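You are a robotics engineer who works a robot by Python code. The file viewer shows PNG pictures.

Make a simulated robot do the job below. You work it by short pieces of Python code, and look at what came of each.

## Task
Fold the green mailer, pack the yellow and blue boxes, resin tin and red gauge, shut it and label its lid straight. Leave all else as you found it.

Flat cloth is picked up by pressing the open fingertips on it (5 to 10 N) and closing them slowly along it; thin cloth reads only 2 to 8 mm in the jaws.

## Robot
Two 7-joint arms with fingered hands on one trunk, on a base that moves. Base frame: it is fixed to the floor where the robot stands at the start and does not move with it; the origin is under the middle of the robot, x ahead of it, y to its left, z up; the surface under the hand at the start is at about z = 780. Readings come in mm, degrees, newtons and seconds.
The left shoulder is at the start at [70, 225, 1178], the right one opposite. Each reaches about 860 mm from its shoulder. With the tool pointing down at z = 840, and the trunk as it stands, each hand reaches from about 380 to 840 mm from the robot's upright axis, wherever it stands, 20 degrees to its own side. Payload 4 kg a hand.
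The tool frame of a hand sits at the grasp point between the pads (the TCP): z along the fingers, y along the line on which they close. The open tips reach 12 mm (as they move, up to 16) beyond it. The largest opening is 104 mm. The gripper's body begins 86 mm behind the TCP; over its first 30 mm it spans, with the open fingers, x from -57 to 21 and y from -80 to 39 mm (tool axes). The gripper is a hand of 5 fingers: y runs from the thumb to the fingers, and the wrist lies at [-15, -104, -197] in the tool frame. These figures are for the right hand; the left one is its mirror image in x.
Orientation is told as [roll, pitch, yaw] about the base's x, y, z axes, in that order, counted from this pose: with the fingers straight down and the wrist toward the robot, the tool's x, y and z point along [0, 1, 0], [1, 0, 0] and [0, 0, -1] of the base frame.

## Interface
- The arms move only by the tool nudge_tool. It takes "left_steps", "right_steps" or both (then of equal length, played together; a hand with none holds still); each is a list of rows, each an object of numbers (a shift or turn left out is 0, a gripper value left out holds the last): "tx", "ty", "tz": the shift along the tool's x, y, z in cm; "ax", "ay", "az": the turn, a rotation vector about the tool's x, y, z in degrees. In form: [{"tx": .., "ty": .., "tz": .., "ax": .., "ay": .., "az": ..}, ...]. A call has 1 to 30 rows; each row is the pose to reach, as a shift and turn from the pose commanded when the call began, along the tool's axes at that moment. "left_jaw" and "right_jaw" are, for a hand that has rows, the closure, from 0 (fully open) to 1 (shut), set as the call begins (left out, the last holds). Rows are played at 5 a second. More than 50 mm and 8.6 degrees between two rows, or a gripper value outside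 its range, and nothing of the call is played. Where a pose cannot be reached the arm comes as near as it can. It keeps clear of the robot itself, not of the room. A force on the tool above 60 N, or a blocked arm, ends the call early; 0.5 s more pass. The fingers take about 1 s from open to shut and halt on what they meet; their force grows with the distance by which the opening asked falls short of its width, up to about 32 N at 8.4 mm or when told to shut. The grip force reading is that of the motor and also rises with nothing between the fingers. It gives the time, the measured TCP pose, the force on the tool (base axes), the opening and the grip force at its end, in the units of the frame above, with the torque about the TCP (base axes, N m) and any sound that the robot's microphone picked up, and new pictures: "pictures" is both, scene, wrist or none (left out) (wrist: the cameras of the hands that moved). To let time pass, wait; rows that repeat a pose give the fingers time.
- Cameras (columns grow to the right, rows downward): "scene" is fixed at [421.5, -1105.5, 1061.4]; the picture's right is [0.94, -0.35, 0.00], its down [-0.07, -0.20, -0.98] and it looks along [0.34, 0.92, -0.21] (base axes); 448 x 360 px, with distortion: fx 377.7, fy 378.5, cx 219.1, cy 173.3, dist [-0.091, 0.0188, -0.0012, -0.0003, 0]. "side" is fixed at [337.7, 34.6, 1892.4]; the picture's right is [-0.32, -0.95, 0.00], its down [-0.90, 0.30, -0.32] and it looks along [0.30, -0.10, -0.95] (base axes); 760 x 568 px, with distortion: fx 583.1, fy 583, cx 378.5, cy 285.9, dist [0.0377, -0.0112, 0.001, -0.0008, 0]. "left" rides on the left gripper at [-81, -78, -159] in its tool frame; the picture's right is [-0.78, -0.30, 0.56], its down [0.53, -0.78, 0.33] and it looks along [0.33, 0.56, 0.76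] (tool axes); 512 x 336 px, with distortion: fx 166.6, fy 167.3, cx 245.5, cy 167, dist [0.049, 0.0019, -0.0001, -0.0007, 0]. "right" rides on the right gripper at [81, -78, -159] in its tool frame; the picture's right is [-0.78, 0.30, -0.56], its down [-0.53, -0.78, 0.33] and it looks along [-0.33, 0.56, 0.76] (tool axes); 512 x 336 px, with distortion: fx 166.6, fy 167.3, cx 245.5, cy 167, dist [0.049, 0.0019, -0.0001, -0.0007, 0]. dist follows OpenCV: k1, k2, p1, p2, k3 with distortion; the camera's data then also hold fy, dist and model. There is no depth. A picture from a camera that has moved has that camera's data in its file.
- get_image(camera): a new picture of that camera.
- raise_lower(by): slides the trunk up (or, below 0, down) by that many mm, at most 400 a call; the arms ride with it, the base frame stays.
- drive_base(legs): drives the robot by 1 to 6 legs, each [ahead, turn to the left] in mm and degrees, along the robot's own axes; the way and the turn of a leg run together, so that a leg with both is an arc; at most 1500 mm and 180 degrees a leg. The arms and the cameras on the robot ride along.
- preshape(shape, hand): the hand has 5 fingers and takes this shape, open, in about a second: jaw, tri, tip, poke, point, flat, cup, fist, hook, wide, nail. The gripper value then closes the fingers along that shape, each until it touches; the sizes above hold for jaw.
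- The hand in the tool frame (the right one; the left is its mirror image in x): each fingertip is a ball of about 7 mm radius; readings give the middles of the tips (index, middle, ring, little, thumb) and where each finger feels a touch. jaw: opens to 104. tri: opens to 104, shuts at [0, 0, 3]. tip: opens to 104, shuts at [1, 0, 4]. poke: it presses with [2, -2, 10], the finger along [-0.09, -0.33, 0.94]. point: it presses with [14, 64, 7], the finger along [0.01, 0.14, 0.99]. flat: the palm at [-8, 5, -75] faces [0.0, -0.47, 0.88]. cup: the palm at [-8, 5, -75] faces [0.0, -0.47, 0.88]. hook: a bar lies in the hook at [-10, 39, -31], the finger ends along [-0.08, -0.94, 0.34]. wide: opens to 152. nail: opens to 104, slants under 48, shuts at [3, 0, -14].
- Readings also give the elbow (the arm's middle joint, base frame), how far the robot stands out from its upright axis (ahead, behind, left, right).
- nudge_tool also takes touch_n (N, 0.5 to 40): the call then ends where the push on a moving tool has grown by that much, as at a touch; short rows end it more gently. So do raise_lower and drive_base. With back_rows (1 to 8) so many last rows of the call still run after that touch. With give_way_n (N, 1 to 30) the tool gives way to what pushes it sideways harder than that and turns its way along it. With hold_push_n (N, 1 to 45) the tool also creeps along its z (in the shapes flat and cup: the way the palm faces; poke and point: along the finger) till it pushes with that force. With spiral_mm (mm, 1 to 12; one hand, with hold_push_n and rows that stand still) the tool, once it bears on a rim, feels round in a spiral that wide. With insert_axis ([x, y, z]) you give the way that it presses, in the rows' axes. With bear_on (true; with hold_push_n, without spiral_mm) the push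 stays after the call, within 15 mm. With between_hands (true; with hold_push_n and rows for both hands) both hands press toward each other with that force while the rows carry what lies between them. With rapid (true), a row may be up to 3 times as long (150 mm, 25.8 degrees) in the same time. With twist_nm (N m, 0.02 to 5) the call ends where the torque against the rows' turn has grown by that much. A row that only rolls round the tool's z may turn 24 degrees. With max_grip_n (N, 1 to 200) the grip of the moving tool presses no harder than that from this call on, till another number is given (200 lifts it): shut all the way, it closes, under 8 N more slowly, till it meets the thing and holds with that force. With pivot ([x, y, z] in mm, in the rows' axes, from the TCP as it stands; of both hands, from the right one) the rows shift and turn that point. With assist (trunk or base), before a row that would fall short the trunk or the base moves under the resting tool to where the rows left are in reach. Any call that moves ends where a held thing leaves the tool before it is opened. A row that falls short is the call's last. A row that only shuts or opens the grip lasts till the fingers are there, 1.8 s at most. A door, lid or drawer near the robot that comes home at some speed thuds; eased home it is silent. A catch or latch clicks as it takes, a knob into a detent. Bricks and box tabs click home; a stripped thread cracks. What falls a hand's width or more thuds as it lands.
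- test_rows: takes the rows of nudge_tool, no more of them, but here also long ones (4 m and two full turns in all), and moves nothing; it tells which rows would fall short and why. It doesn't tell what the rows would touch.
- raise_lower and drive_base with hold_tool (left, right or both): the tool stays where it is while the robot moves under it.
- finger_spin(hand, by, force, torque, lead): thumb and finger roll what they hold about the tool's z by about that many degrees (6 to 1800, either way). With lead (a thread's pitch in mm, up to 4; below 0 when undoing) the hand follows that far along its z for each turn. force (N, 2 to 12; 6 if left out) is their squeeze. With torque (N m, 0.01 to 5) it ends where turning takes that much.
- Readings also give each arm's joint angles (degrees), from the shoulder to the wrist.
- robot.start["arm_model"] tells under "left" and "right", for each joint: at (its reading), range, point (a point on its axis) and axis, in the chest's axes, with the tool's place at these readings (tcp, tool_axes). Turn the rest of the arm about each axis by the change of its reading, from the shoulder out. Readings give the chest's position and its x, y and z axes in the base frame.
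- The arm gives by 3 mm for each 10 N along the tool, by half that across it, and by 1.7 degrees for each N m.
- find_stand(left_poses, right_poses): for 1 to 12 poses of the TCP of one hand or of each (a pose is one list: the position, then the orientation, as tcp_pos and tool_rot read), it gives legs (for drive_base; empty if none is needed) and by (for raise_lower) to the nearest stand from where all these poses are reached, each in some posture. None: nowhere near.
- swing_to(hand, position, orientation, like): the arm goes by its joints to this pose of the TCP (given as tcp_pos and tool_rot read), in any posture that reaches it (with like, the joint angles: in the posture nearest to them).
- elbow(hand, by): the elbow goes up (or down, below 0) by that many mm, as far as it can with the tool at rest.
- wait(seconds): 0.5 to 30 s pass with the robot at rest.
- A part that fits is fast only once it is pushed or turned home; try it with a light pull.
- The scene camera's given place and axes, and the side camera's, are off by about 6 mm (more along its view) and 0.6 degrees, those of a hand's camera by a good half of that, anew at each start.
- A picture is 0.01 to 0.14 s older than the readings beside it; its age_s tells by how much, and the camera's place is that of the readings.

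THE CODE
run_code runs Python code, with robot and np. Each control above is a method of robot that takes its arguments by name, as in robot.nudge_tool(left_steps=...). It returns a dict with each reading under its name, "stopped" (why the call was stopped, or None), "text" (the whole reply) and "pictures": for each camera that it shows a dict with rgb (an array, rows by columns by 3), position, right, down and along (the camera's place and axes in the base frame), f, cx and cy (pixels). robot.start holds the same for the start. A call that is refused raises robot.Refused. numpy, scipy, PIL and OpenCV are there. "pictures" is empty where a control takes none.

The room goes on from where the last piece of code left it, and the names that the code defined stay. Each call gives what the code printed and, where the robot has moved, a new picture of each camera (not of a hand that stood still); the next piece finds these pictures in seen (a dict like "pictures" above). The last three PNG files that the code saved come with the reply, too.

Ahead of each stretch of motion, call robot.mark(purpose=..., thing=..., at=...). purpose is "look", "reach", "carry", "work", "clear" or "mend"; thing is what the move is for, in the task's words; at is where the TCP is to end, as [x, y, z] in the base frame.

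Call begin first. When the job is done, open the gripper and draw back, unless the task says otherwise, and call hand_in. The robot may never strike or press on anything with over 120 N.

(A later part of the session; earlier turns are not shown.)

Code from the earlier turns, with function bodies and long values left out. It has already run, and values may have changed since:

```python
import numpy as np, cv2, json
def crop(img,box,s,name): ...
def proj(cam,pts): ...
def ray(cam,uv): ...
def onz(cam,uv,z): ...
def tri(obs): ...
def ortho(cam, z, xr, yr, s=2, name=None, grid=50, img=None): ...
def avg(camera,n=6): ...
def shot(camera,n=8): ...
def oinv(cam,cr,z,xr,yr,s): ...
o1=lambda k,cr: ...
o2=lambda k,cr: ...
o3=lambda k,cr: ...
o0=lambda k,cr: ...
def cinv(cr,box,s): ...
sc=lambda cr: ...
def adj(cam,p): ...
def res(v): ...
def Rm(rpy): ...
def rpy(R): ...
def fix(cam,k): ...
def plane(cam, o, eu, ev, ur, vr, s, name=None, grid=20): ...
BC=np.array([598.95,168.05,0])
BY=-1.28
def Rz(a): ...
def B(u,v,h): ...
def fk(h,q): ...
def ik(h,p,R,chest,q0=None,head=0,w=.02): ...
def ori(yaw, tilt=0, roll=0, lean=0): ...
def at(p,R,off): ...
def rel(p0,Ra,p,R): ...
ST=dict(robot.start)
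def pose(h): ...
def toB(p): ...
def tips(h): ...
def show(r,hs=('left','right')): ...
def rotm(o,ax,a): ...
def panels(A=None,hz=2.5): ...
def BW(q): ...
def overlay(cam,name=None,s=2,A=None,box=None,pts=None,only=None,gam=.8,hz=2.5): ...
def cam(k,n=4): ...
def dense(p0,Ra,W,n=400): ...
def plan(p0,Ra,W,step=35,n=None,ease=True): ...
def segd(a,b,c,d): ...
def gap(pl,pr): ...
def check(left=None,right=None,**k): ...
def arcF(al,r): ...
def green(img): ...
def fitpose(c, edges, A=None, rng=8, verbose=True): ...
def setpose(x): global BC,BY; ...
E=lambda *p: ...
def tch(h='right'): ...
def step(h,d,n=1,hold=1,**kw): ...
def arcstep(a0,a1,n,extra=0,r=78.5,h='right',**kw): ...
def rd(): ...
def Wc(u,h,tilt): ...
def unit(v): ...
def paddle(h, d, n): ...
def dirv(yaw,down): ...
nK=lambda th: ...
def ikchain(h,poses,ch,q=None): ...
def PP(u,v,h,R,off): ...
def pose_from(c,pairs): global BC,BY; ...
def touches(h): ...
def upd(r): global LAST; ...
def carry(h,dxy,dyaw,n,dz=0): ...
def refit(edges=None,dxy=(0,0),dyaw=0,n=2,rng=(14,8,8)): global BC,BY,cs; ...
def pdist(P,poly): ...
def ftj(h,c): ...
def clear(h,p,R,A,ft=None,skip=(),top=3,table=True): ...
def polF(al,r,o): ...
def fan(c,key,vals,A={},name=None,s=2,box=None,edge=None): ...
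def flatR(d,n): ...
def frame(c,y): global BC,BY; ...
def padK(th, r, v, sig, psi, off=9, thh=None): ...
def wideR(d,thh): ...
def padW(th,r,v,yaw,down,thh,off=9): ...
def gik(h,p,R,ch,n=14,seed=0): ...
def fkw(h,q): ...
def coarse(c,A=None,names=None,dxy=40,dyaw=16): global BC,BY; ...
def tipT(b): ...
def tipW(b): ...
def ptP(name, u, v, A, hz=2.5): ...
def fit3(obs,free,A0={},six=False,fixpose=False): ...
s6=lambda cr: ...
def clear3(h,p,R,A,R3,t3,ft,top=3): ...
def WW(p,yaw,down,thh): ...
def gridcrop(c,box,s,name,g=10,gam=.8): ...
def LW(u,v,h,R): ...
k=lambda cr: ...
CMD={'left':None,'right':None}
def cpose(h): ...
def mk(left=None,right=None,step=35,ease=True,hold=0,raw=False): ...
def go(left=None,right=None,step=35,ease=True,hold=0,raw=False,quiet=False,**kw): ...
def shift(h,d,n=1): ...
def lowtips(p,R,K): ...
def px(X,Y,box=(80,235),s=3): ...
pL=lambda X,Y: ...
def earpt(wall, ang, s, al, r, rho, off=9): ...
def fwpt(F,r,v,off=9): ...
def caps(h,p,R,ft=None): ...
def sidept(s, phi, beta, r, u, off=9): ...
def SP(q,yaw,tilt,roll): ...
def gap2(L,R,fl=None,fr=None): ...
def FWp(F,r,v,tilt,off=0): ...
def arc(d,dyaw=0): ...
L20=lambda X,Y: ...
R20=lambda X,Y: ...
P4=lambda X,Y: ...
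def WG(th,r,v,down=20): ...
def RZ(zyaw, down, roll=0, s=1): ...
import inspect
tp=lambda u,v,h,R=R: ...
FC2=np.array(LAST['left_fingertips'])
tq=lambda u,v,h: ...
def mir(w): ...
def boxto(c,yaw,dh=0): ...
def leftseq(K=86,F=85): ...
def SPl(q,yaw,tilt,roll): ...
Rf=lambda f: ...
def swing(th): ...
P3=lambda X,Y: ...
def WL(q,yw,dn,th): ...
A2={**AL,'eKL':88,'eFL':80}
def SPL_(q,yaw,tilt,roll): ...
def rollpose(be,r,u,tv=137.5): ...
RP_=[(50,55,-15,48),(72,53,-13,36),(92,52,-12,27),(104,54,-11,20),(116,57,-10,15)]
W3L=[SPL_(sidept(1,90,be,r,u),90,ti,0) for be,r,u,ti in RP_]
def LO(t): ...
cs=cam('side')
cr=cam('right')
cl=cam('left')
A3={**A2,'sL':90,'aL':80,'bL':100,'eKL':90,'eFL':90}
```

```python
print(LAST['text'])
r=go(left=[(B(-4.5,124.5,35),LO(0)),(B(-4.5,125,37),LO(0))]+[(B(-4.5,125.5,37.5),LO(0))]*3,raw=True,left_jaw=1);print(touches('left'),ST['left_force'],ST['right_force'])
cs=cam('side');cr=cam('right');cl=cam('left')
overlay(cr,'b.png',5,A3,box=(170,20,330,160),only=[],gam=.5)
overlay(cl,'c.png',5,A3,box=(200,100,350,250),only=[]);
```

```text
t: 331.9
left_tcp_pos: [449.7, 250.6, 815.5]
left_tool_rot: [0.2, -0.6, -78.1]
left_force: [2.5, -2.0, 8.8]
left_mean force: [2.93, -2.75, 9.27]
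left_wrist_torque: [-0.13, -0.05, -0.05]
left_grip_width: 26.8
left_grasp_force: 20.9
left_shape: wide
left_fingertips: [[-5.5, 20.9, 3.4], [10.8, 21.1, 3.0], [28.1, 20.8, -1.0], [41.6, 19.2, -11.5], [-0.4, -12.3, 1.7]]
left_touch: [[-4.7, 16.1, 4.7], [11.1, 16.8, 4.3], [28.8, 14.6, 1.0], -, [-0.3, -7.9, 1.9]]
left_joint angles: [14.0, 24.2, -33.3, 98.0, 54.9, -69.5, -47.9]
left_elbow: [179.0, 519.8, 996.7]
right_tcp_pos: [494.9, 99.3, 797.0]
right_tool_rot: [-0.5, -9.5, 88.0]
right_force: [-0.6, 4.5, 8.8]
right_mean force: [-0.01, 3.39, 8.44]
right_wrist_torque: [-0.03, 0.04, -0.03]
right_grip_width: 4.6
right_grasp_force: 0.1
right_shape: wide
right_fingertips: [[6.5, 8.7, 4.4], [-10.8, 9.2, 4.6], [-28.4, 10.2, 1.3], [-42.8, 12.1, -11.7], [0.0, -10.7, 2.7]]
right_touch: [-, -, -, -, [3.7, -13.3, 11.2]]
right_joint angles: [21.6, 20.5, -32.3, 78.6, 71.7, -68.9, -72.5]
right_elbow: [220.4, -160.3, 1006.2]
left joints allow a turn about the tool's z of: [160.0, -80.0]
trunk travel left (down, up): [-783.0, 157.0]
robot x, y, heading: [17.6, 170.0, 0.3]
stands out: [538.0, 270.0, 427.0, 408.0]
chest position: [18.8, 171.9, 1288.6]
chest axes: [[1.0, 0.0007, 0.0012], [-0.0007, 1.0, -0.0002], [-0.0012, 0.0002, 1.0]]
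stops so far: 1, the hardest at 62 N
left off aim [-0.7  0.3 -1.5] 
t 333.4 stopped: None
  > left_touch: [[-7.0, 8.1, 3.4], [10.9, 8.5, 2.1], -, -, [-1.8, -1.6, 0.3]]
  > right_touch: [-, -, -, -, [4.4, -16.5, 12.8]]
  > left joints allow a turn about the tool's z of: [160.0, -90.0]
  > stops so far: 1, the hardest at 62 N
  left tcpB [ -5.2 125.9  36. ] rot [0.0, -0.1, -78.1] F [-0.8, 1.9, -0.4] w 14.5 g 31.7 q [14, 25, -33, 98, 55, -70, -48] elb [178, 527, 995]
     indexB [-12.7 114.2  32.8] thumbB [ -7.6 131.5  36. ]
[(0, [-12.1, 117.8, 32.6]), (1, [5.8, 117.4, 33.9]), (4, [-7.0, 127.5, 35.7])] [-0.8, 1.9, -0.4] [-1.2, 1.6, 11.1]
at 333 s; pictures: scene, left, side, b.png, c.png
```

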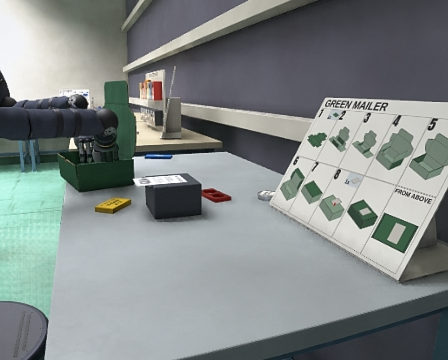

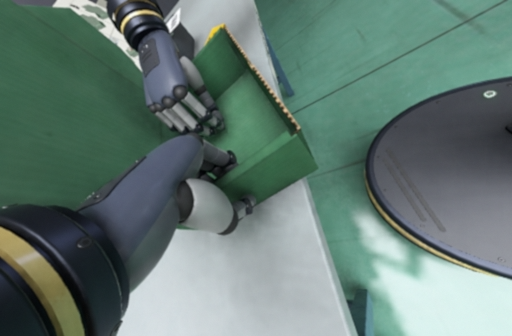

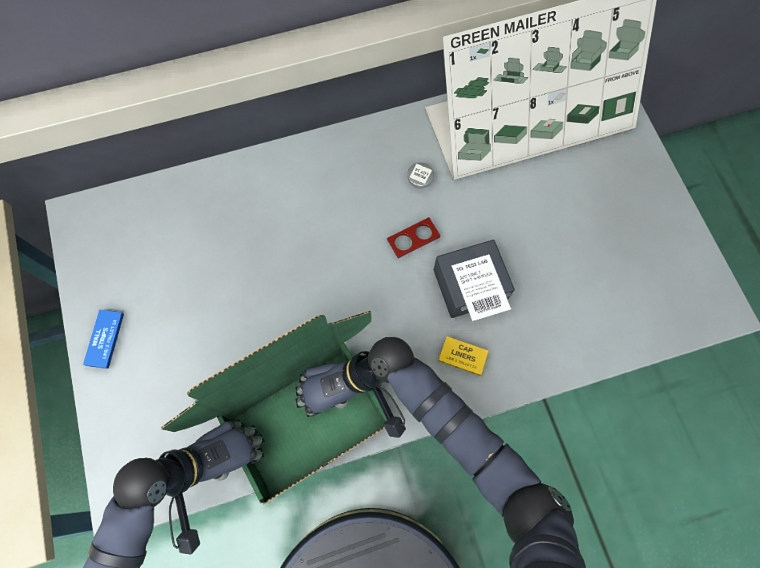

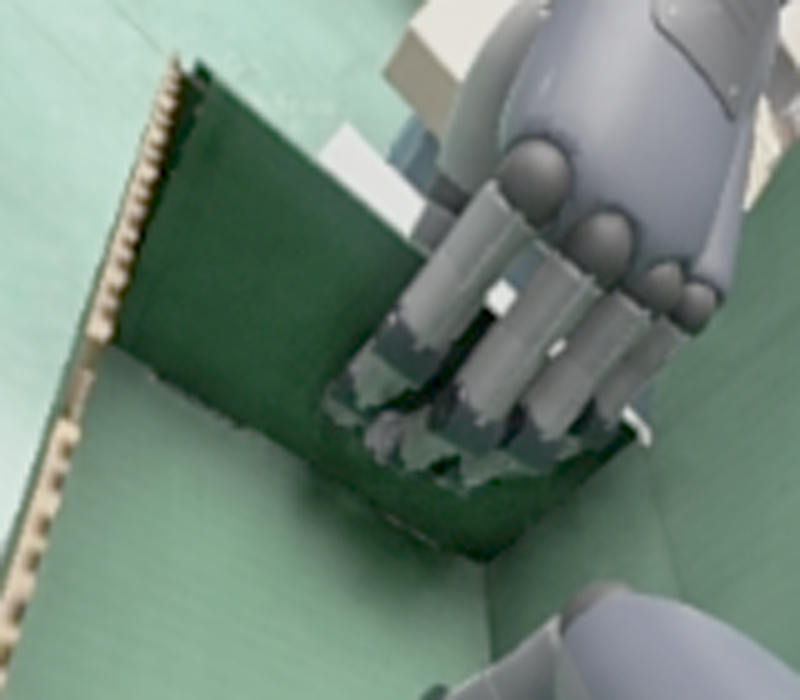

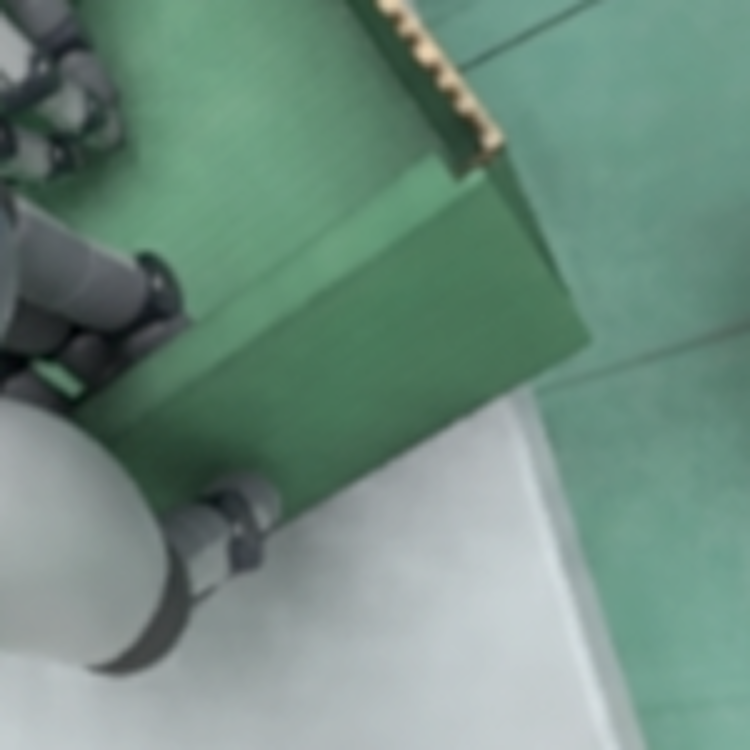

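```python
CMD['left']=None;CMD['right']=None
pl,Rl=pose('left');pr,Rr=pose('right')
print(ST['right_force'],toB(pr))
frame(BC[:2]+[-0.5,1.5],12.2)
BC2,BY2=BC.copy(),BY
def carry(w,c,yaw,dz=0):
    Q=Rz(yaw-BY2);return (np.array([c[0],c[1],0])+Q@(w[0]-BC2)+[0,0,dz],Q@w[1])
fs=[.04,.14,.3,.5,.7,.86,.96,1]
TC=np.array([552,170.]);TY=0.3
PLl=[carry((pl,Rl),BC2[:2]+(TC-BC2[:2])*f,BY2+(TY-BY2)*f,-1) for f in fs]
PLr=[carry((pr,Rr),BC2[:2]+(TC-BC2[:2])*f,BY2+(TY-BY2)*f,-3.5) for f in fs]
_,rows=mk(left=PLl,right=PLr,raw=True);print(robot.test_rows(**rows)['text'].split('\n')[0])
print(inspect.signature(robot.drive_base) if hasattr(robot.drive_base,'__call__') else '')
```

```text
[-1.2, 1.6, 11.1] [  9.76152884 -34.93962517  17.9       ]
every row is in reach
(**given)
at 333 s; pictures: scene, side
```

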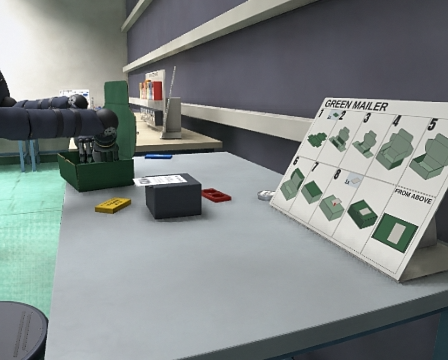

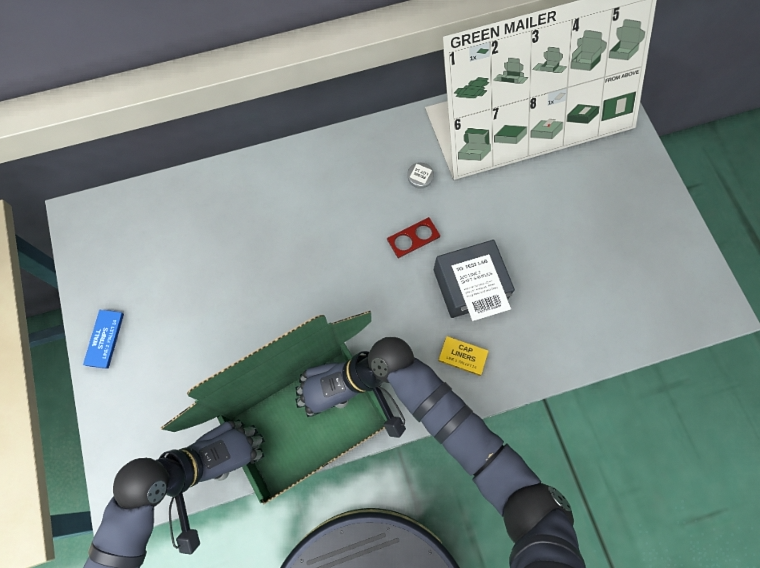

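```python
PLr=[carry((pr,Rr),BC2[:2]+(TC-BC2[:2])*f,BY2+(TY-BY2)*f,0) for f in fs]
robot.mark(purpose='carry',thing='green mailer',at=PLl[-1][0].round().tolist())
r=go(left=PLl,right=PLr,raw=True)
frame(TC,TY)
print(touches('left'),touches('right'))
cs=cam('side');cr=cam('right');cl=cam('left')
A3.update(aL=80,bL=100)
overlay(cs,'a.png',3,A3,box=(130,240,460,520),only=['base','sL','sR','F','K','L','wL','wR']);
```

```text
left off aim [-1.4 -0.5  1.5] 
right off aim [-0.6 -3.3 -1. ] CMD kept
t 335.5 stopped: None
  > left_touch: [[-1.2, 7.0, 2.8], [8.4, 7.4, 3.3], [28.3, 6.6, -1.5], [43.7, 5.3, -12.4], [-0.1, -2.8, 1.8]]
  > right_touch: [-, -, -, -, [2.2, -14.6, 11.8]]
  > left joints allow a turn about the tool's z of: [110.0, -120.0]
  > right joints allow a turn about the tool's z of: [70.0, -60.0]
  > stops so far: 1, the hardest at 62 N
  left tcpB [100.1 143.3  36.5] rot [0.0, 0.0, -90.1] F [-1.5, 0.1, 0.5] w 10.2 g 32.0 q [32, 21, -34, 70, 68, -77, -73] elb [271, 500, 1034]
     indexB [ 96.2 132.9  34.1] thumbB [102.3 150.6  35.6]
  right tcpB [ 80.6 -20.   16.9] rot [-0.5, -9.0, 76.0] F [-2.8, -1.9, 12.4] w 5.1 g 0.1 q [28, 13, -32, 68, 65, -61, -64] elb [258, -119, 1008]
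     indexB [78.9 -8.8 13.9] thumbB [ 77.4 -29.8  12.3]
[(0, [-6.8, 116.9, 33.7]), (1, [2.8, 116.5, 33.2]), (2, [22.7, 117.1, 38.0]), (3, [38.1, 118.3, 48.9]), (4, [-5.6, 126.7, 34.7])] [(4, [4.0, -51.5, 2.9])]
at 335 s; pictures: scene, right, left, side, a.png
```

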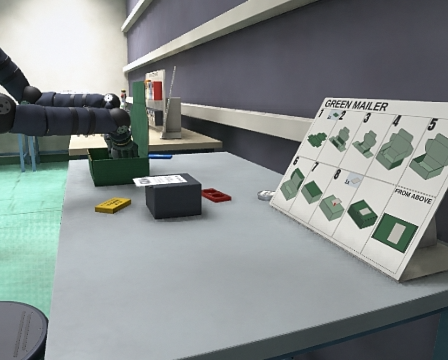

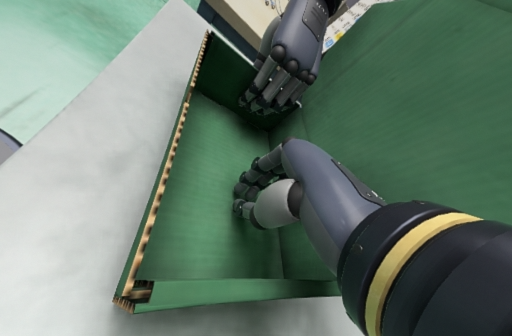

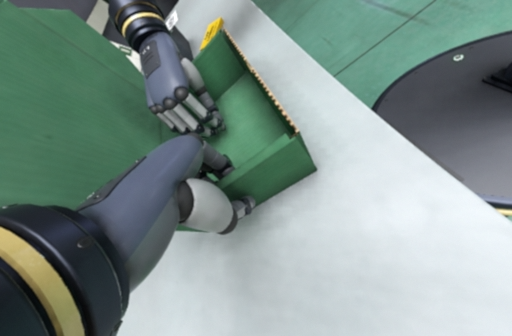

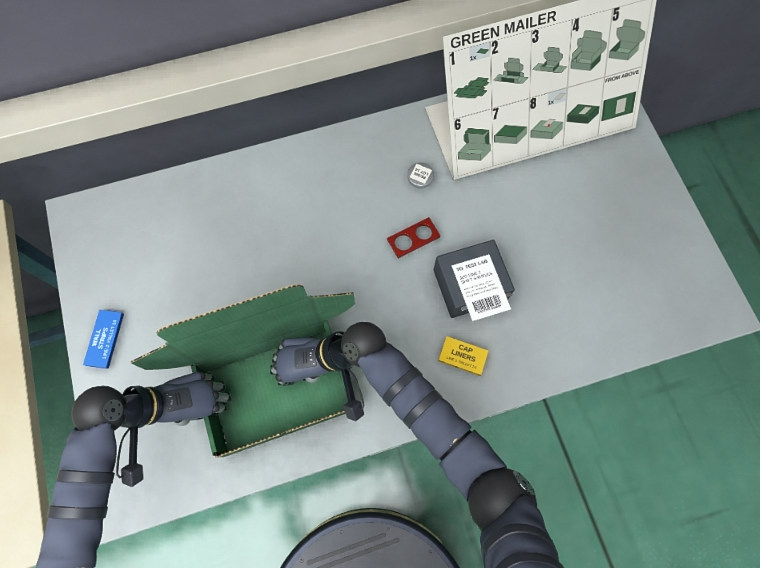

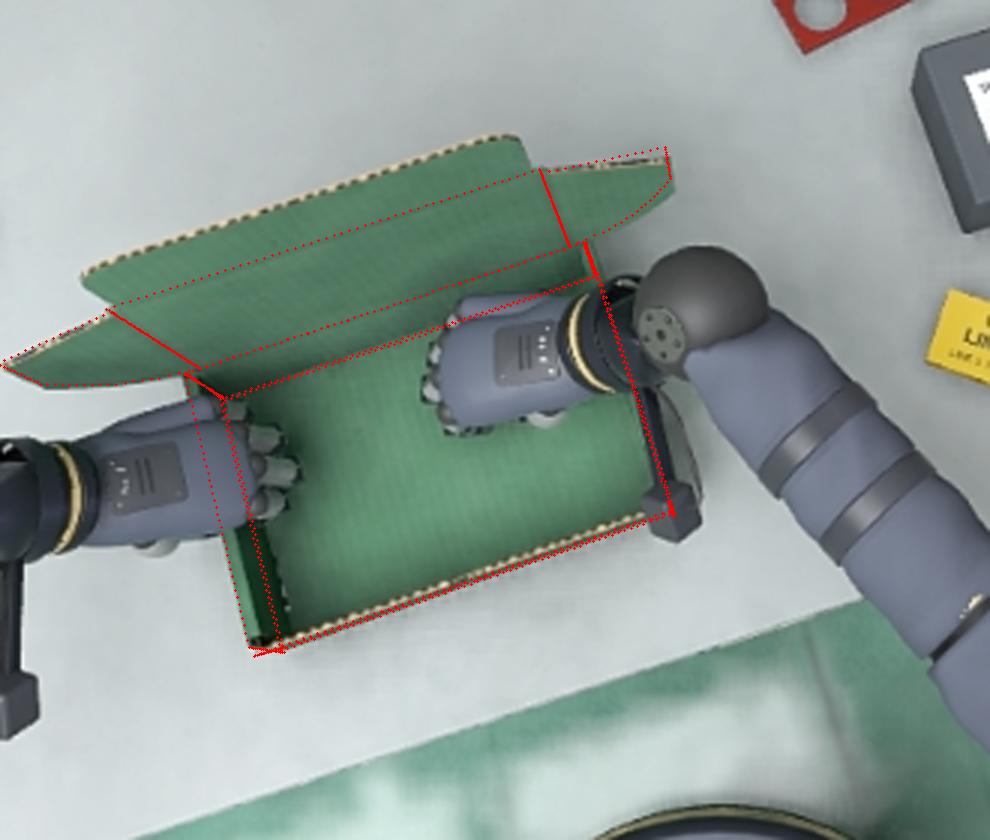

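```python
pl0=pose('left')[0].copy()
robot.mark(purpose='carry',thing='green mailer',at=(pl0+[175,1,0]).round().tolist())
r=upd(robot.drive_base(legs=[[175,0]]));show(r,('left','right'));print(r['text'])
CMD['left']=None;CMD['right']=None
d=pose('left')[0]-pl0;frame(BC[:2]+d[:2],BY)
cs=cam('side');cr=cam('right');cl=cam('left')
overlay(cs,'a.png',3,A3,box=(100,160,430,440),only=['base','sL','sR','F','K','L','wL','wR']);
```

```text
t 337.3 stopped: None
  > left_touch: [[-1.0, 7.2, 2.4], [9.6, 7.1, 2.9], [26.8, 5.9, -1.1], [42.9, 6.5, -12.2], [0.0, -3.2, 0.4]]
  > right_touch: [-, -, -, -, [1.9, -12.5, 12.4]]
  > stops so far: 1, the hardest at 62 N
  left tcpB [168.8 123.   36.9] rot [-0.1, 0.1, -90.1] F [-1.9, 2.0, 1.9] w 10.0 g 32.3 q [32, 21, -34, 70, 68, -77, -73] elb [445, 505, 1033]
     indexB [167.2 112.   34.5] thumbB [169.5 130.6  36. ]
  right tcpB [183.  -40.4  16.7] rot [-0.5, -9.1, 75.8] F [-3.6, -2.9, 11.1] w 4.2 g 0.1 q [28, 13, -32, 68, 65, -61, -64] elb [430, -119, 1009]
     indexB [179.1 -29.7  13.7] thumbB [181.7 -49.6  12.2]
t: 337.3
left_tcp_pos: [720.2, 293.9, 816.9]
left_tool_rot: [-0.1, 0.1, -90.1]
left_force: [-1.9, 2.0, 1.9]
left_wrist_torque: [0.06, 0.06, -0.17]
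left_grip_width: 10.0
left_grasp_force: 32.3
left_shape: wide
left_fingertips: [[-1.6, 11.0, 2.4], [11.3, 11.0, 2.4], [26.7, 11.2, -1.2], [42.7, 10.7, -12.1], [0.6, -7.6, 0.9]]
left_touch: [[-1.0, 7.2, 2.4], [9.6, 7.1, 2.9], [26.8, 5.9, -1.1], [42.9, 6.5, -12.2], [0.0, -3.2, 0.4]]
left_joint angles: [32.4, 20.7, -33.9, 69.8, 68.3, -77.0, -72.9]
left_elbow: [445.4, 505.0, 1032.6]
right_tcp_pos: [735.2, 130.6, 796.7]
right_tool_rot: [-0.5, -9.1, 75.8]
right_force: [-3.6, -2.9, 11.1]
right_wrist_torque: [-0.14, 0.06, -0.06]
right_grip_width: 4.2
right_grasp_force: 0.1
right_shape: wide
right_fingertips: [[6.5, 8.7, 4.4], [-10.8, 9.2, 4.6], [-28.4, 10.2, 1.3], [-42.8, 12.1, -11.7], [-1.0, -9.9, 3.0]]
right_touch: [-, -, -, -, [1.9, -12.5, 12.4]]
right_joint angles: [27.9, 13.1, -32.2, 68.0, 65.0, -61.3, -64.2]
right_elbow: [430.5, -118.7, 1009.0]
trunk travel left (down, up): [-783.0, 157.0]
robot x, y, heading: [195.6, 170.6, 0.2]
stands out: [604.0, 270.0, 408.0, 365.0]
chest position: [193.3, 171.6, 1289.0]
chest axes: [[1.0, 0.0004, 0.0012], [-0.0004, 1.0, -0.0002], [-0.0012, 0.0002, 1.0]]
stops so far: 1, the hardest at 62 N
at 337 s; pictures: scene, right, left, side, a.png
```

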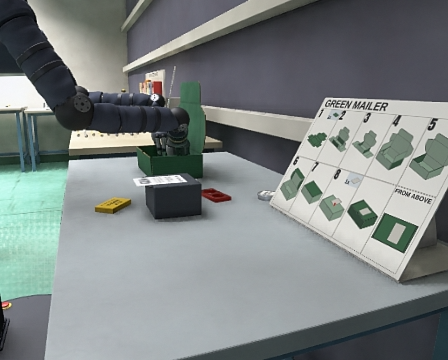

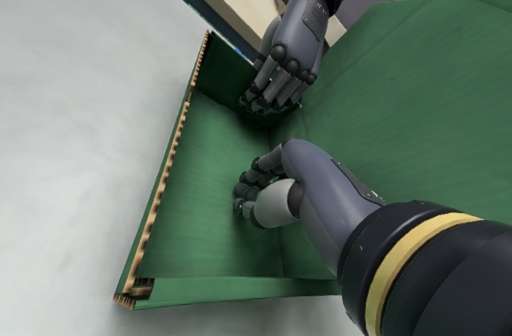

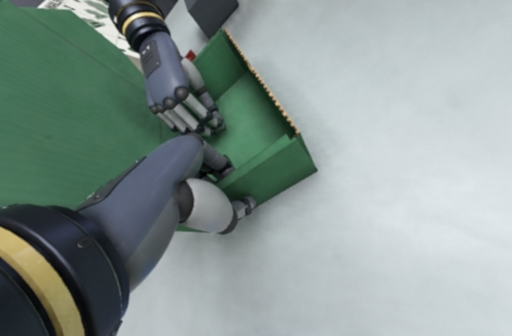

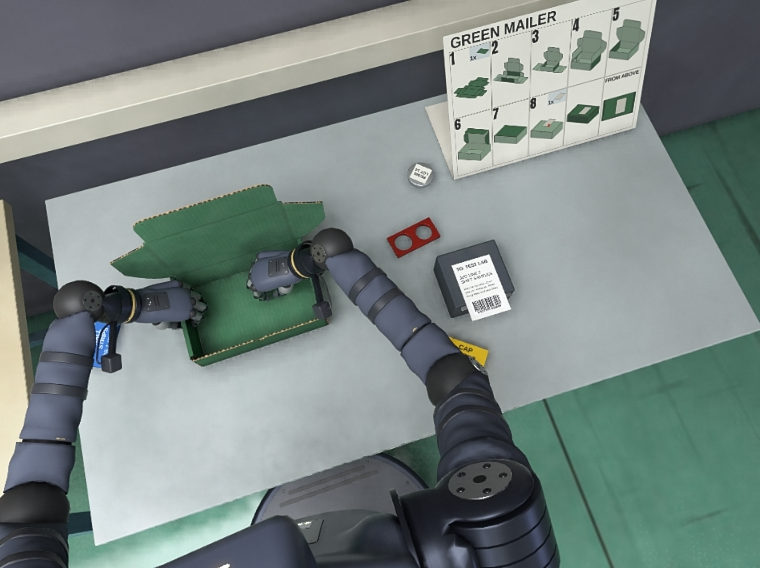

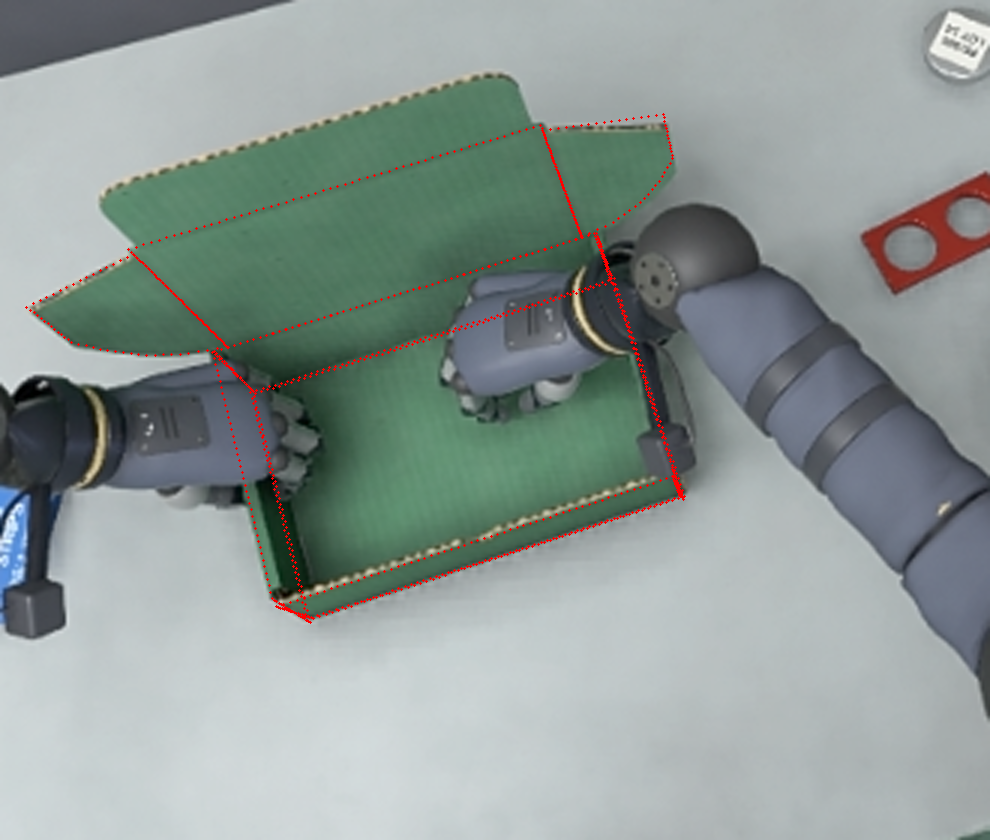

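```python
print(touches('left'))
FR=np.array(ST['right_fingertips']);FR[4]=[0,-10.5,2.6]
chs=np.array(LAST['chest position'])
for yaw,tilt in[(20,45),(35,45),(45,47),(55,47),(35,35),(45,38),(60,40),(70,47)]:
    R=ori(yaw,tilt);w=(at(B(-66,119,89),R,FR[4]),R)
    q,e,pts=ik('right',*w,chs,np.array(ST['right_joint angles']))
    print(yaw,tilt,gap2(pose('left'),w,None,FR),clear('right',*w,A3,FR,top=3,skip=('aL','bL','sL','eFL')),q.round(),round(e,1))
```

```text
[(0, [-6.6, 116.7, 34.5]), (1, [4.0, 116.8, 34.0]), (2, [21.2, 117.8, 37.9]), (3, [37.3, 117.1, 49.0]), (4, [-5.5, 127.1, 36.5])]
20 45 (6.0, 'palm2', 'f2b') [(7.4, 'thumb', 'F'), (28.9, 'thumb0', 'F'), (33.2, 'f0b', 'F')] [ -13.  -14.  -33.   91.   99.   13. -116.] 0.1
35 45 (1.2, 'palm2', 'f2b') [(8.0, 'thumb', 'F'), (25.2, 'thumb0', 'F'), (31.1, 'f0b', 'F')] [-12. -15. -23.  94.  49. -15. -69.] 0.0
45 47 (-3.9, 'palm2', 'f3b') [(8.0, 'thumb', 'F'), (20.5, 'thumb0', 'F'), (29.4, 'f0b', 'F')] [ -4.  -3. -30.  92.  66. -16. -71.] 0.0
55 47 (-9.5, 'palm2', 'f3b') [(8.9, 'thumb', 'F'), (16.9, 'thumb0', 'F'), (27.7, 'f0b', 'F')] [ -1.  -2. -27.  89.  76. -29. -80.] 0.0
35 35 (-3.7, 'palm2', 'f3b') [(11.1, 'thumb', 'F'), (31.0, 'thumb0', 'F'), (31.1, 'f0b', 'F')] [-13. -22. -20.  97.  20. -28. -48.] 0.0
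45 38 (-8.4, 'palm2', 'f3b') [(11.0, 'thumb', 'F'), (26.7, 'thumb0', 'F'), (29.4, 'f0b', 'F')] [ -7. -13. -22.  96.  38. -31. -56.] 0.0
60 40 (-12.2, 'palm2', 'f3b') [(12.0, 'thumb', 'F'), (21.5, 'thumb0', 'F'), (26.6, 'f0b', 'F')] [  4.   0. -30.  91.  63. -35. -63.] 0.0
70 47 (-12.8, 'palm2', 'f3b') [(11.4, 'thumb', 'F'), (13.5, 'thumb0', 'F'), (25.1, 'f0b', 'F')] [  7.  -1. -23.  82.  84. -47. -86.] 0.0
at 337 s; pictures: none, as the robot has not moved
```

```python
res=[]
for yaw in (10,20,30,40,50):
  for tilt in (45,52,60):
    for roll in (-20,0,20,35):
      R=ori(yaw,tilt,roll);w=(at(B(-67,119,89),R,FR[4]),R)
      T=np.array([toB(w[0]+R@t) for t in FR])
      g=gap2(pose('left'),w,None,FR)[0];c=clear('right',*w,A3,FR,top=1,skip=('aL','bL','sL','eFL'))[0]
      res.append((g,c,yaw,tilt,roll,(T[:4,2]-T[4,2]).min().round(1)))
for x in sorted(res,reverse=True)[:22]:
    R=ori(*x[2:5]);w=(at(B(-67,119,89),R,FR[4]),R);q,e,pts=ik('right',*w,chs,np.array(ST['right_joint angles']));print(x,q.round(),round(e,1),pts[5].round())
```

```text
(22.0, (4.4, 'thumb', 'F'), 10, 60, 35, np.float64(1.2)) [ -9. -22. -38.  68.  54.  55. -42.] 0.0 [439. 291. 895.]
(20.5, (3.0, 'thumb', 'F'), 10, 60, 20, np.float64(9.1)) [-10. -18. -39.  72.  49.  48. -49.] 0.0 [439. 267. 888.]
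(19.6, (4.3, 'thumb', 'F'), 20, 60, 35, np.float64(1.2)) [-11. -17. -37.  76.  53.  42. -40.] 0.0 [442. 253. 895.]
(19.3, (7.0, 'thumb', 'F'), 10, 52, 35, np.float64(1.3)) [-10. -22. -39.  74.  67.  52. -56.] 0.0 [445. 292. 925.]
(17.5, (5.7, 'thumb', 'F'), 10, 52, 20, np.float64(8.5)) [-14. -22. -34.  78.  55.  39. -61.] 0.0 [444. 268. 918.]
(17.5, (3.0, 'thumb', 'F'), 20, 60, 20, np.float64(9.1)) [ -9. -11. -40.  78.  51.  38. -46.] 0.0 [446. 229. 888.]
(17.3, (1.9, 'thumb', 'F'), 10, 60, 0, np.float64(15.7)) [ -9. -12. -41.  77.  47.  38. -60.] 0.0 [445. 235. 888.]
(16.5, (6.9, 'thumb', 'F'), 20, 52, 35, np.float64(1.3)) [-15. -22. -32.  81.  59.  33. -55.] 0.0 [447. 255. 925.]
(16.1, (9.0, 'thumb', 'F'), 10, 45, 35, np.float64(1.4)) [-10. -22. -41.  79.  80.  52. -70.] 0.0 [453. 293. 950.]
(15.2, (4.4, 'thumb', 'F'), 30, 60, 35, np.float64(1.2)) [-10. -10. -39.  81.  56.  32. -38.] 0.0 [451. 216. 895.]
(14.9, (4.7, 'thumb', 'F'), 10, 52, 0, np.float64(14.0)) [-14. -18. -34.  83.  51.  25. -72.] 0.0 [450. 235. 918.]
(14.3, (5.7, 'thumb', 'F'), 20, 52, 20, np.float64(8.5)) [-14. -17. -33.  84.  56.  26. -60.] 0.0 [451. 231. 918.]
(14.0, (8.0, 'thumb', 'F'), 10, 45, 20, np.float64(7.8)) [-13. -22. -36.  82.  73.  38. -79.] 0.0 [452. 269. 944.]
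(13.1, (8.9, 'thumb', 'F'), 20, 45, 35, np.float64(1.4)) [ 14.  -0. -71.  85. -64. -71. 110.] 0.0 [455. 258. 950.]
(13.0, (2.0, 'thumb', 'F'), 20, 60, 0, np.float64(15.7)) [ -6.  -4. -44.  81.  49.  30. -55.] 0.0 [458. 198. 888.]
(13.0, (1.9, 'thumb', 'F'), 10, 60, -20, np.float64(12.8)) [ -8.  -7. -41.  83.  46.  25. -73.] 0.0 [456. 205. 897.]
(12.3, (3.1, 'thumb', 'F'), 30, 60, 20, np.float64(9.1)) [ -6.  -4. -43.  82.  53.  30. -42.] 0.0 [460. 193. 888.]
(11.8, (7.0, 'thumb', 'F'), 30, 52, 35, np.float64(1.3)) [-16. -19. -30.  86.  61.  20. -56.] 0.0 [456. 219. 925.]
(11.6, (7.1, 'thumb', 'F'), 10, 45, 0, np.float64(12.3)) [-16. -22. -30.  87.  70.  19. -95.] 0.0 [457. 237. 944.]
(10.9, (8.0, 'thumb', 'F'), 20, 45, 20, np.float64(7.8)) [-17. -22. -30.  88.  74.  20. -84.] 0.0 [458. 234. 944.]
(10.9, (4.6, 'thumb', 'F'), 40, 60, 35, np.float64(1.2)) [ -6.  -3. -41.  84.  59.  24. -35.] 0.0 [467. 181. 895.]
(10.7, (2.0, 'thumb', 'F'), 20, 60, -20, np.float64(12.8)) [ -2.   2. -46.  85.  48.  19. -65.] 0.0 [474. 171. 897.]
at 337 s; pictures: none, as the robot has not moved
```

```python
FCR=FC2*[-1,1,1];FCR[4]=[0,-10.5,2.5]
R=ori(45,47);tq=lambda u,v,h:(at(B(u,v,h),R,FCR[4]),R)
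pr,Rr=pose('right');pl,Rl=pose('left')
Wr=[(pr+[0,0,55],Rr),(B(-15,-28,118),ori(65,20)),(B(-35,5,140),ori(55,32))]
FTo=np.array([[9,59,3],[-9,59,4],[-24,-8,-55],[-35,-8,-61],[0,-60,2.]])
print(clear('right',*Wr[-1],A3,FTo,top=3),gap2(pose('left'),Wr[-1],None,FTo))
PLr=plan(pr,Rr,Wr,34)
for w in PLr: print(toB(w[0]).round(),clear('right',*w,A3,FR,top=1,skip=('base',),table=False),gap2(pose('left'),w,None,FR)[0])
n=len(PLr);PLl=[(pl+[0,0,-14*min(1,(i+1)/5)],Rl) for i in range(n)]
_,rows=mk(right=Wr+[tq(-70,105,108),tq(-66,119,97),tq(-66,117,70)]);print(robot.test_rows(**rows)['text'].split('\n')[0])
print(gap2((pl+[0,0,-5],Rl),tq(-66,119,89),None,FCR))
```

```text
[(28.1, 'thumb', 'F'), (72.1, 'f1b', 'L'), (72.3, 'thumb0', 'F')] (44.8, 'palm2', 'f0b')
[  9. -39.  33.] [(12.4, 'f3a', 'K')] 61.6
[  9. -39.  65.] [(12.6, 'f3a', 'L')] 68.3
[  3. -37.  92.] [(17.8, 'f3a', 'L')] 79.1
[-11. -31. 113.] [(32.5, 'f3a', 'L')] 81.5
[-22. -21. 127.] [(44.9, 'f3a', 'L')] 82.5
[-31.  -5. 137.] [(57.0, 'f3a', 'L')] 72.2
[-35.   5. 140.] [(62.9, 'f3a', 'L')] 64.6
every row is in reach
(12.7, 'palm2', 'f2a')
at 337 s; pictures: scene, side
```

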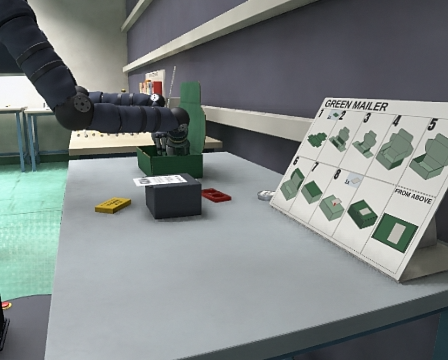

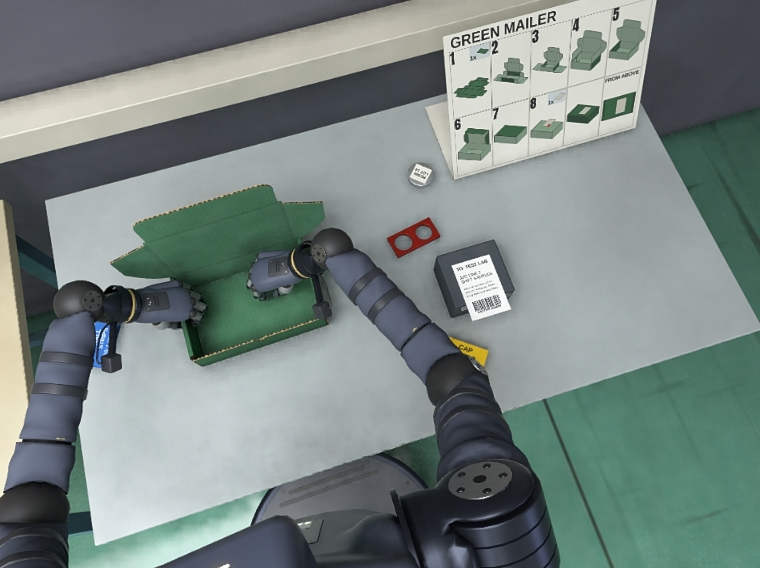

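```python
robot.mark(purpose='reach',thing='top of the left inner wall of the green mailer',at=tq(-66,119,97)[0].round().tolist())
r=go(left=PLl,right=PLr,raw=True);CMD['right']=None
print(touches('left'))
if 'click' not in r['text']:
    cL=CMD['left']
    r=upd(robot.preshape(shape='tri',hand='right'));show(r,('left','right'));print(ST['right_fingertips'])
```

```text
left off aim [ 5.2 -0.9 12. ] CMD kept
right off aim [ 0.6  0.6 -0.2] 
t 339.8 stopped: None
  > left_touch: [[-11.5, 7.0, 3.8], [10.8, 5.8, 3.3], [26.6, 5.5, -1.0], [42.1, 5.9, -11.0], [-4.0, -2.5, 0.9]]
  > left joints allow a turn about the tool's z of: [80.0, -120.0]
  > right joints allow a turn about the tool's z of: [30.0, -280.0]
  > stops so far: 1, the hardest at 62 N
  left tcpB [ -0.4 123.   34.9] rot [0.7, -0.5, -89.8] F [3.4, 3.0, 22.1] w 9.0 g 31.7 q [33, 20, -34, 69, 68, -76, -74] elb [445, 497, 1036]
     indexB [-11.3 113.8  31.8] thumbB [ -4.4 130.2  33. ]
  right tcpB [-34.4   5.6 139.8] rot [0.3, -31.9, 55.2] F [0.4, 0.1, 0.0] w 3.0 g 0.1 q [7, 14, -24, 104, 55, -46, -40] elb [323, -123, 973]
     indexB [-34.1  17.3 140.7] thumbB [-3.830e+01 -1.000e-01  1.314e+02]
[(0, [-11.8, 116.0, 31.0]), (1, [10.5, 117.2, 31.8]), (2, [26.2, 117.5, 36.3]), (3, [41.6, 117.1, 46.5]), (4, [-4.3, 125.5, 33.9])]
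t 340.7 stopped: None
  > left_touch: [[-11.7, 6.8, 3.0], [11.0, 5.9, 2.9], [26.6, 6.4, -1.0], [42.1, 5.0, -12.3], [-3.1, -3.5, 1.1]]
  > stops so far: 1, the hardest at 62 N
  left tcpB [ -0.4 123.   34.9] rot [0.7, -0.5, -89.8] F [3.4, 3.0, 21.3] w 9.0 g 32.2 q [33, 20, -34, 69, 68, -76, -74] elb [445, 497, 1036]
     indexB [-11.3 113.8  31.8] thumbB [ -4.4 130.2  33. ]
  right tcpB [-34.4   5.9 139.8] rot [0.3, -31.9, 55.2] F [-0.8, 0.5, 0.2] w 98.6 g 0.1 q [7, 14, -24, 104, 55, -46, -40] elb [323, -123, 973]
     indexB [-13.3  52.2 165.9] thumbB [-62.2 -33.8 107.4]
[[9.4, 56.3, 4.3], [-8.9, 57.0, 5.1], [-25.2, -7.7, -51.5], [-36.2, -8.6, -57.0], [-0.1, -58.3, 1.9]]
at 341 s; pictures: scene, right, left, side
```

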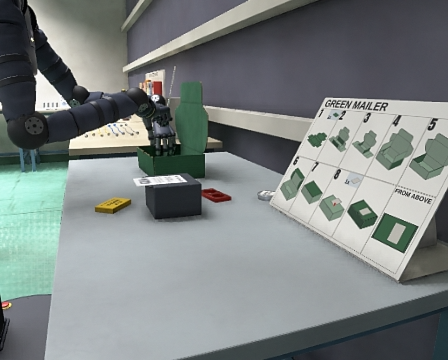

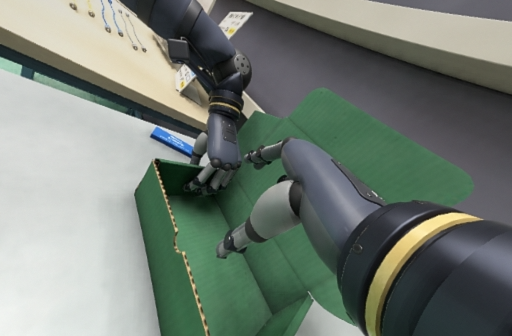

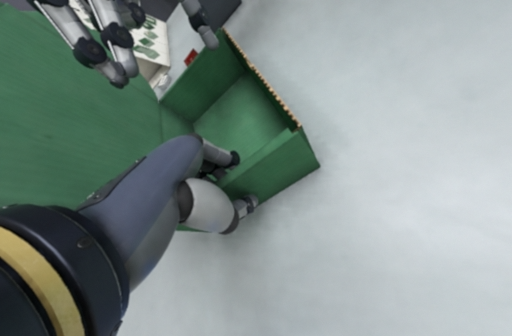

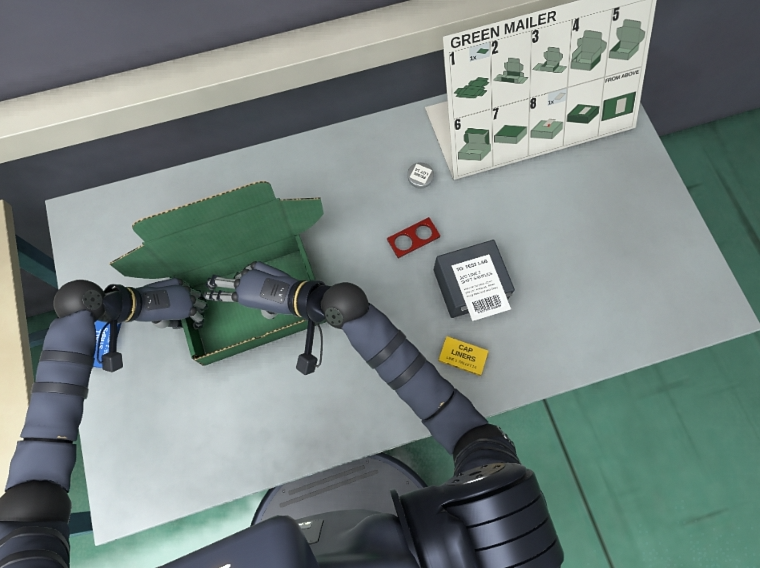

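```python
Wr=[(B(-48,35,140),ori(50,40)),tq(-70,92,116),tq(-67,116,100)]
PLr=plan(*cpose('right'),Wr,24);print(len(PLr))
for i,w in enumerate(PLr):
    f=min(1,(i+.3)/4.5);ft=FTo+(FCR-FTo)*f
    print(toB(w[0]).round(),clear('right',*w,A3,ft,top=1),gap2(pose('left'),w,None,ft)[0])
r=go(right=PLr,raw=True,right_jaw=.95)
print(ST['right_fingertips'])
cs=cam('side');cr=cam('right');cl=cam('left')
overlay(cl,'b.png',5,A3,box=(200,70,360,230),only=['sL','aL'],pts=tips('right'))
overlay(cr,'c.png',4,A3,box=(90,130,290,300),only=['sL','aL','F'],pts=tips('right'))
overlay(cs,'a.png',6,A3,box=(160,270,290,380),only=['sL','aL','F'],pts=tips('right'));
```

```text
7
[-38.  13. 140.] [(26.7, 'thumb', 'F')] 43.7
[-46.  31. 140.] [(27.9, 'thumb', 'F')] 39.3
[-54.  51. 138.] [(29.9, 'thumb', 'F')] 32.8
[-62.  71. 134.] [(30.8, 'thumb', 'F')] 24.8
[-66.  92. 127.] [(31.9, 'thumb', 'F')] 22.0
[-65. 111. 116.] [(19.5, 'thumb', 'aL')] 19.9
[-63. 120. 109.] [(10.3, 'thumb', 'aL')] 18.9
right off aim [ 0.1 -0.6 -0.2] 
t 342.6 stopped: None
  > left_touch: [[-12.3, 7.2, 2.6], [11.3, 5.9, 4.1], [26.6, 5.5, -1.6], [42.4, 4.9, -12.0], [-4.1, -2.9, 0.1]]
  > right joints allow a turn about the tool's z of: [10.0, -170.0]
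  > stops so far: 1, the hardest at 62 N
  right tcpB [-63.2 119.1 109.2] rot [-0.3, -46.8, 45.3] F [-0.6, 0.8, 0.0] w 5.8 g 0.1 q [0, 5, -39, 95, 41, -10, -37] elb [280, -70, 962]
     indexB [-63.1 131.2 112.6] thumbB [-67.3 116.1 100.7]
[[8.5, 8.3, 3.9], [-8.9, 9.2, 4.4], [-24.8, -7.5, -55.6], [-36.2, -8.2, -61.9], [0.8, -9.7, 2.1]]
at 343 s; pictures: scene, right, side, b.png, c.png, a.png
```

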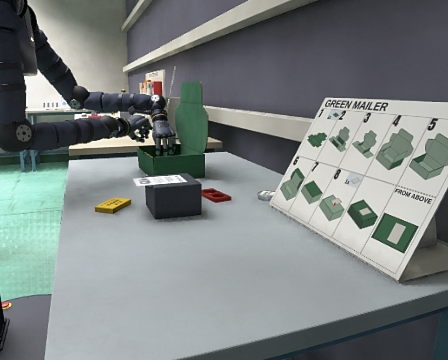

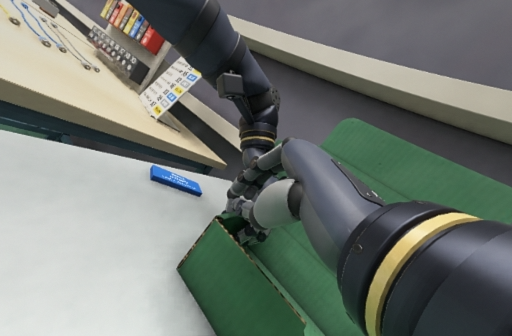

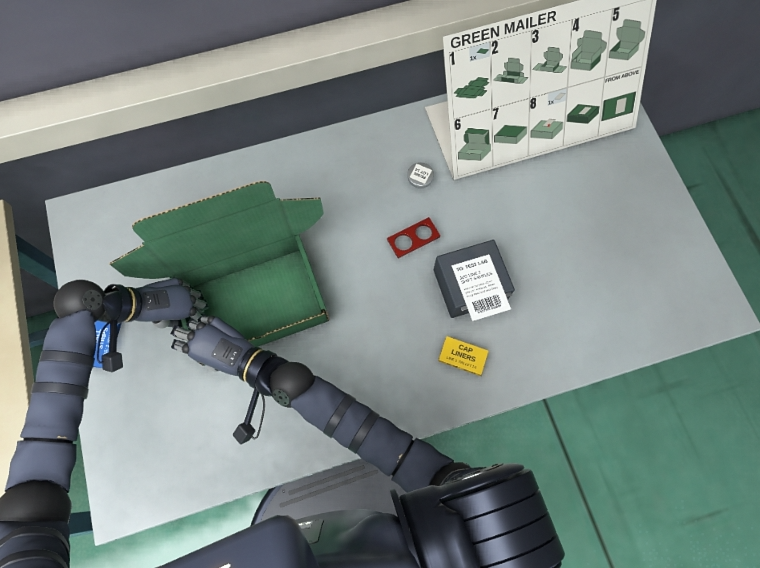

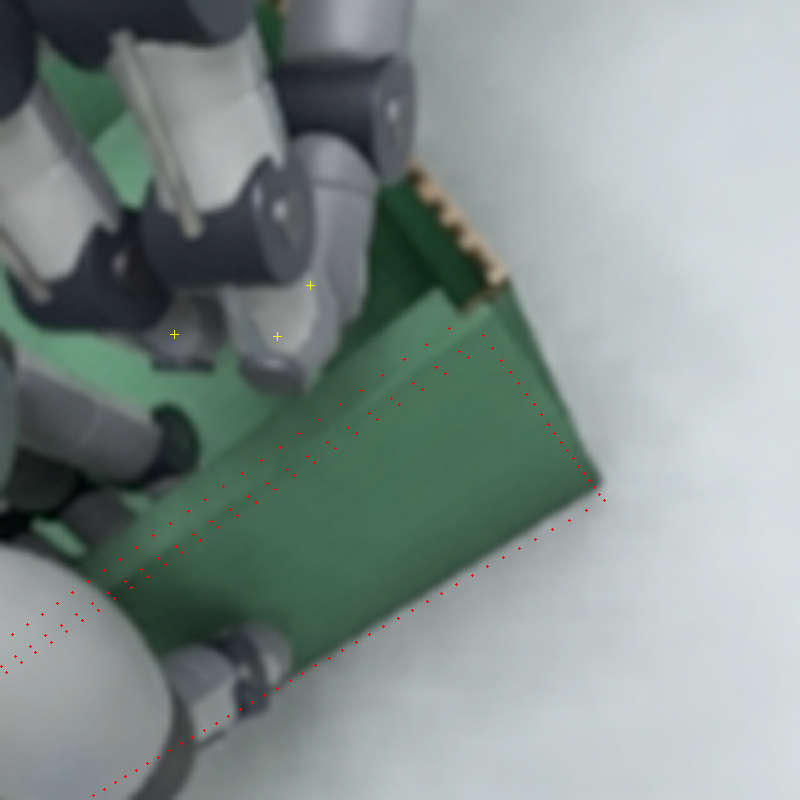

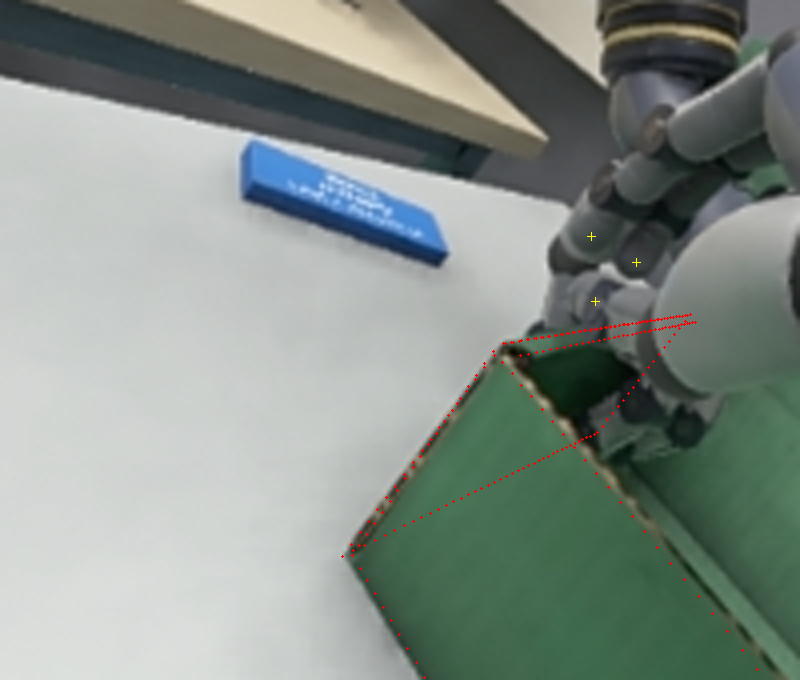

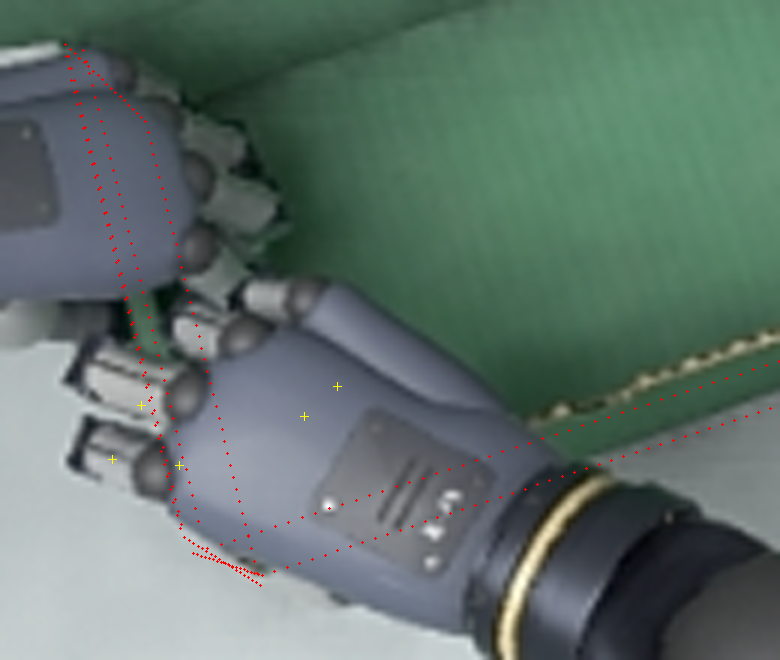

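```python
L5=lambda X,Y:px(X,Y,(200,70),5);R4=lambda X,Y:px(X,Y,(90,130),4)
for nm,a in(('inner corner',L5(440,288)),('inner mid',L5(200,462)),('outer corner',L5(492,312)),('outer mid',L5(150,575))):
    print(nm,[toB(onz(cl,a,780+h)).round(1).tolist() for h in (80,82)])
print('bottom',toB(onz(cl,L5(602,483),780)).round(1),toB(onz(cr,R4(348,553),780)).round(1))
print(tri([(cl,L5(440,288)),(cr,R4(528,350))]),toB(tri([(cl,L5(440,288)),(cr,R4(528,350))])[0]))
```

```text
inner corner [[-81.1, 113.6, 80.0], [-81.2, 115.2, 82.0]]
inner mid [[-31.3, 113.6, 80.0], [-32.2, 115.2, 82.0]]
outer corner [[-85.3, 123.2, 80.0], [-85.3, 124.7, 82.0]]
outer mid [[-14.6, 127.7, 80.0], [-15.9, 129.1, 82.0]]
bottom [-84.2 120.6   0. ] [-79.1 125.3   0. ]
(array([644.10193712, 286.74517535, 863.23634139]), [1.1287670527957285, 0.7737108193900575]) [-81.68566124 117.17448472  83.23634139]
at 343 s; pictures: none, as the robot has not moved
```

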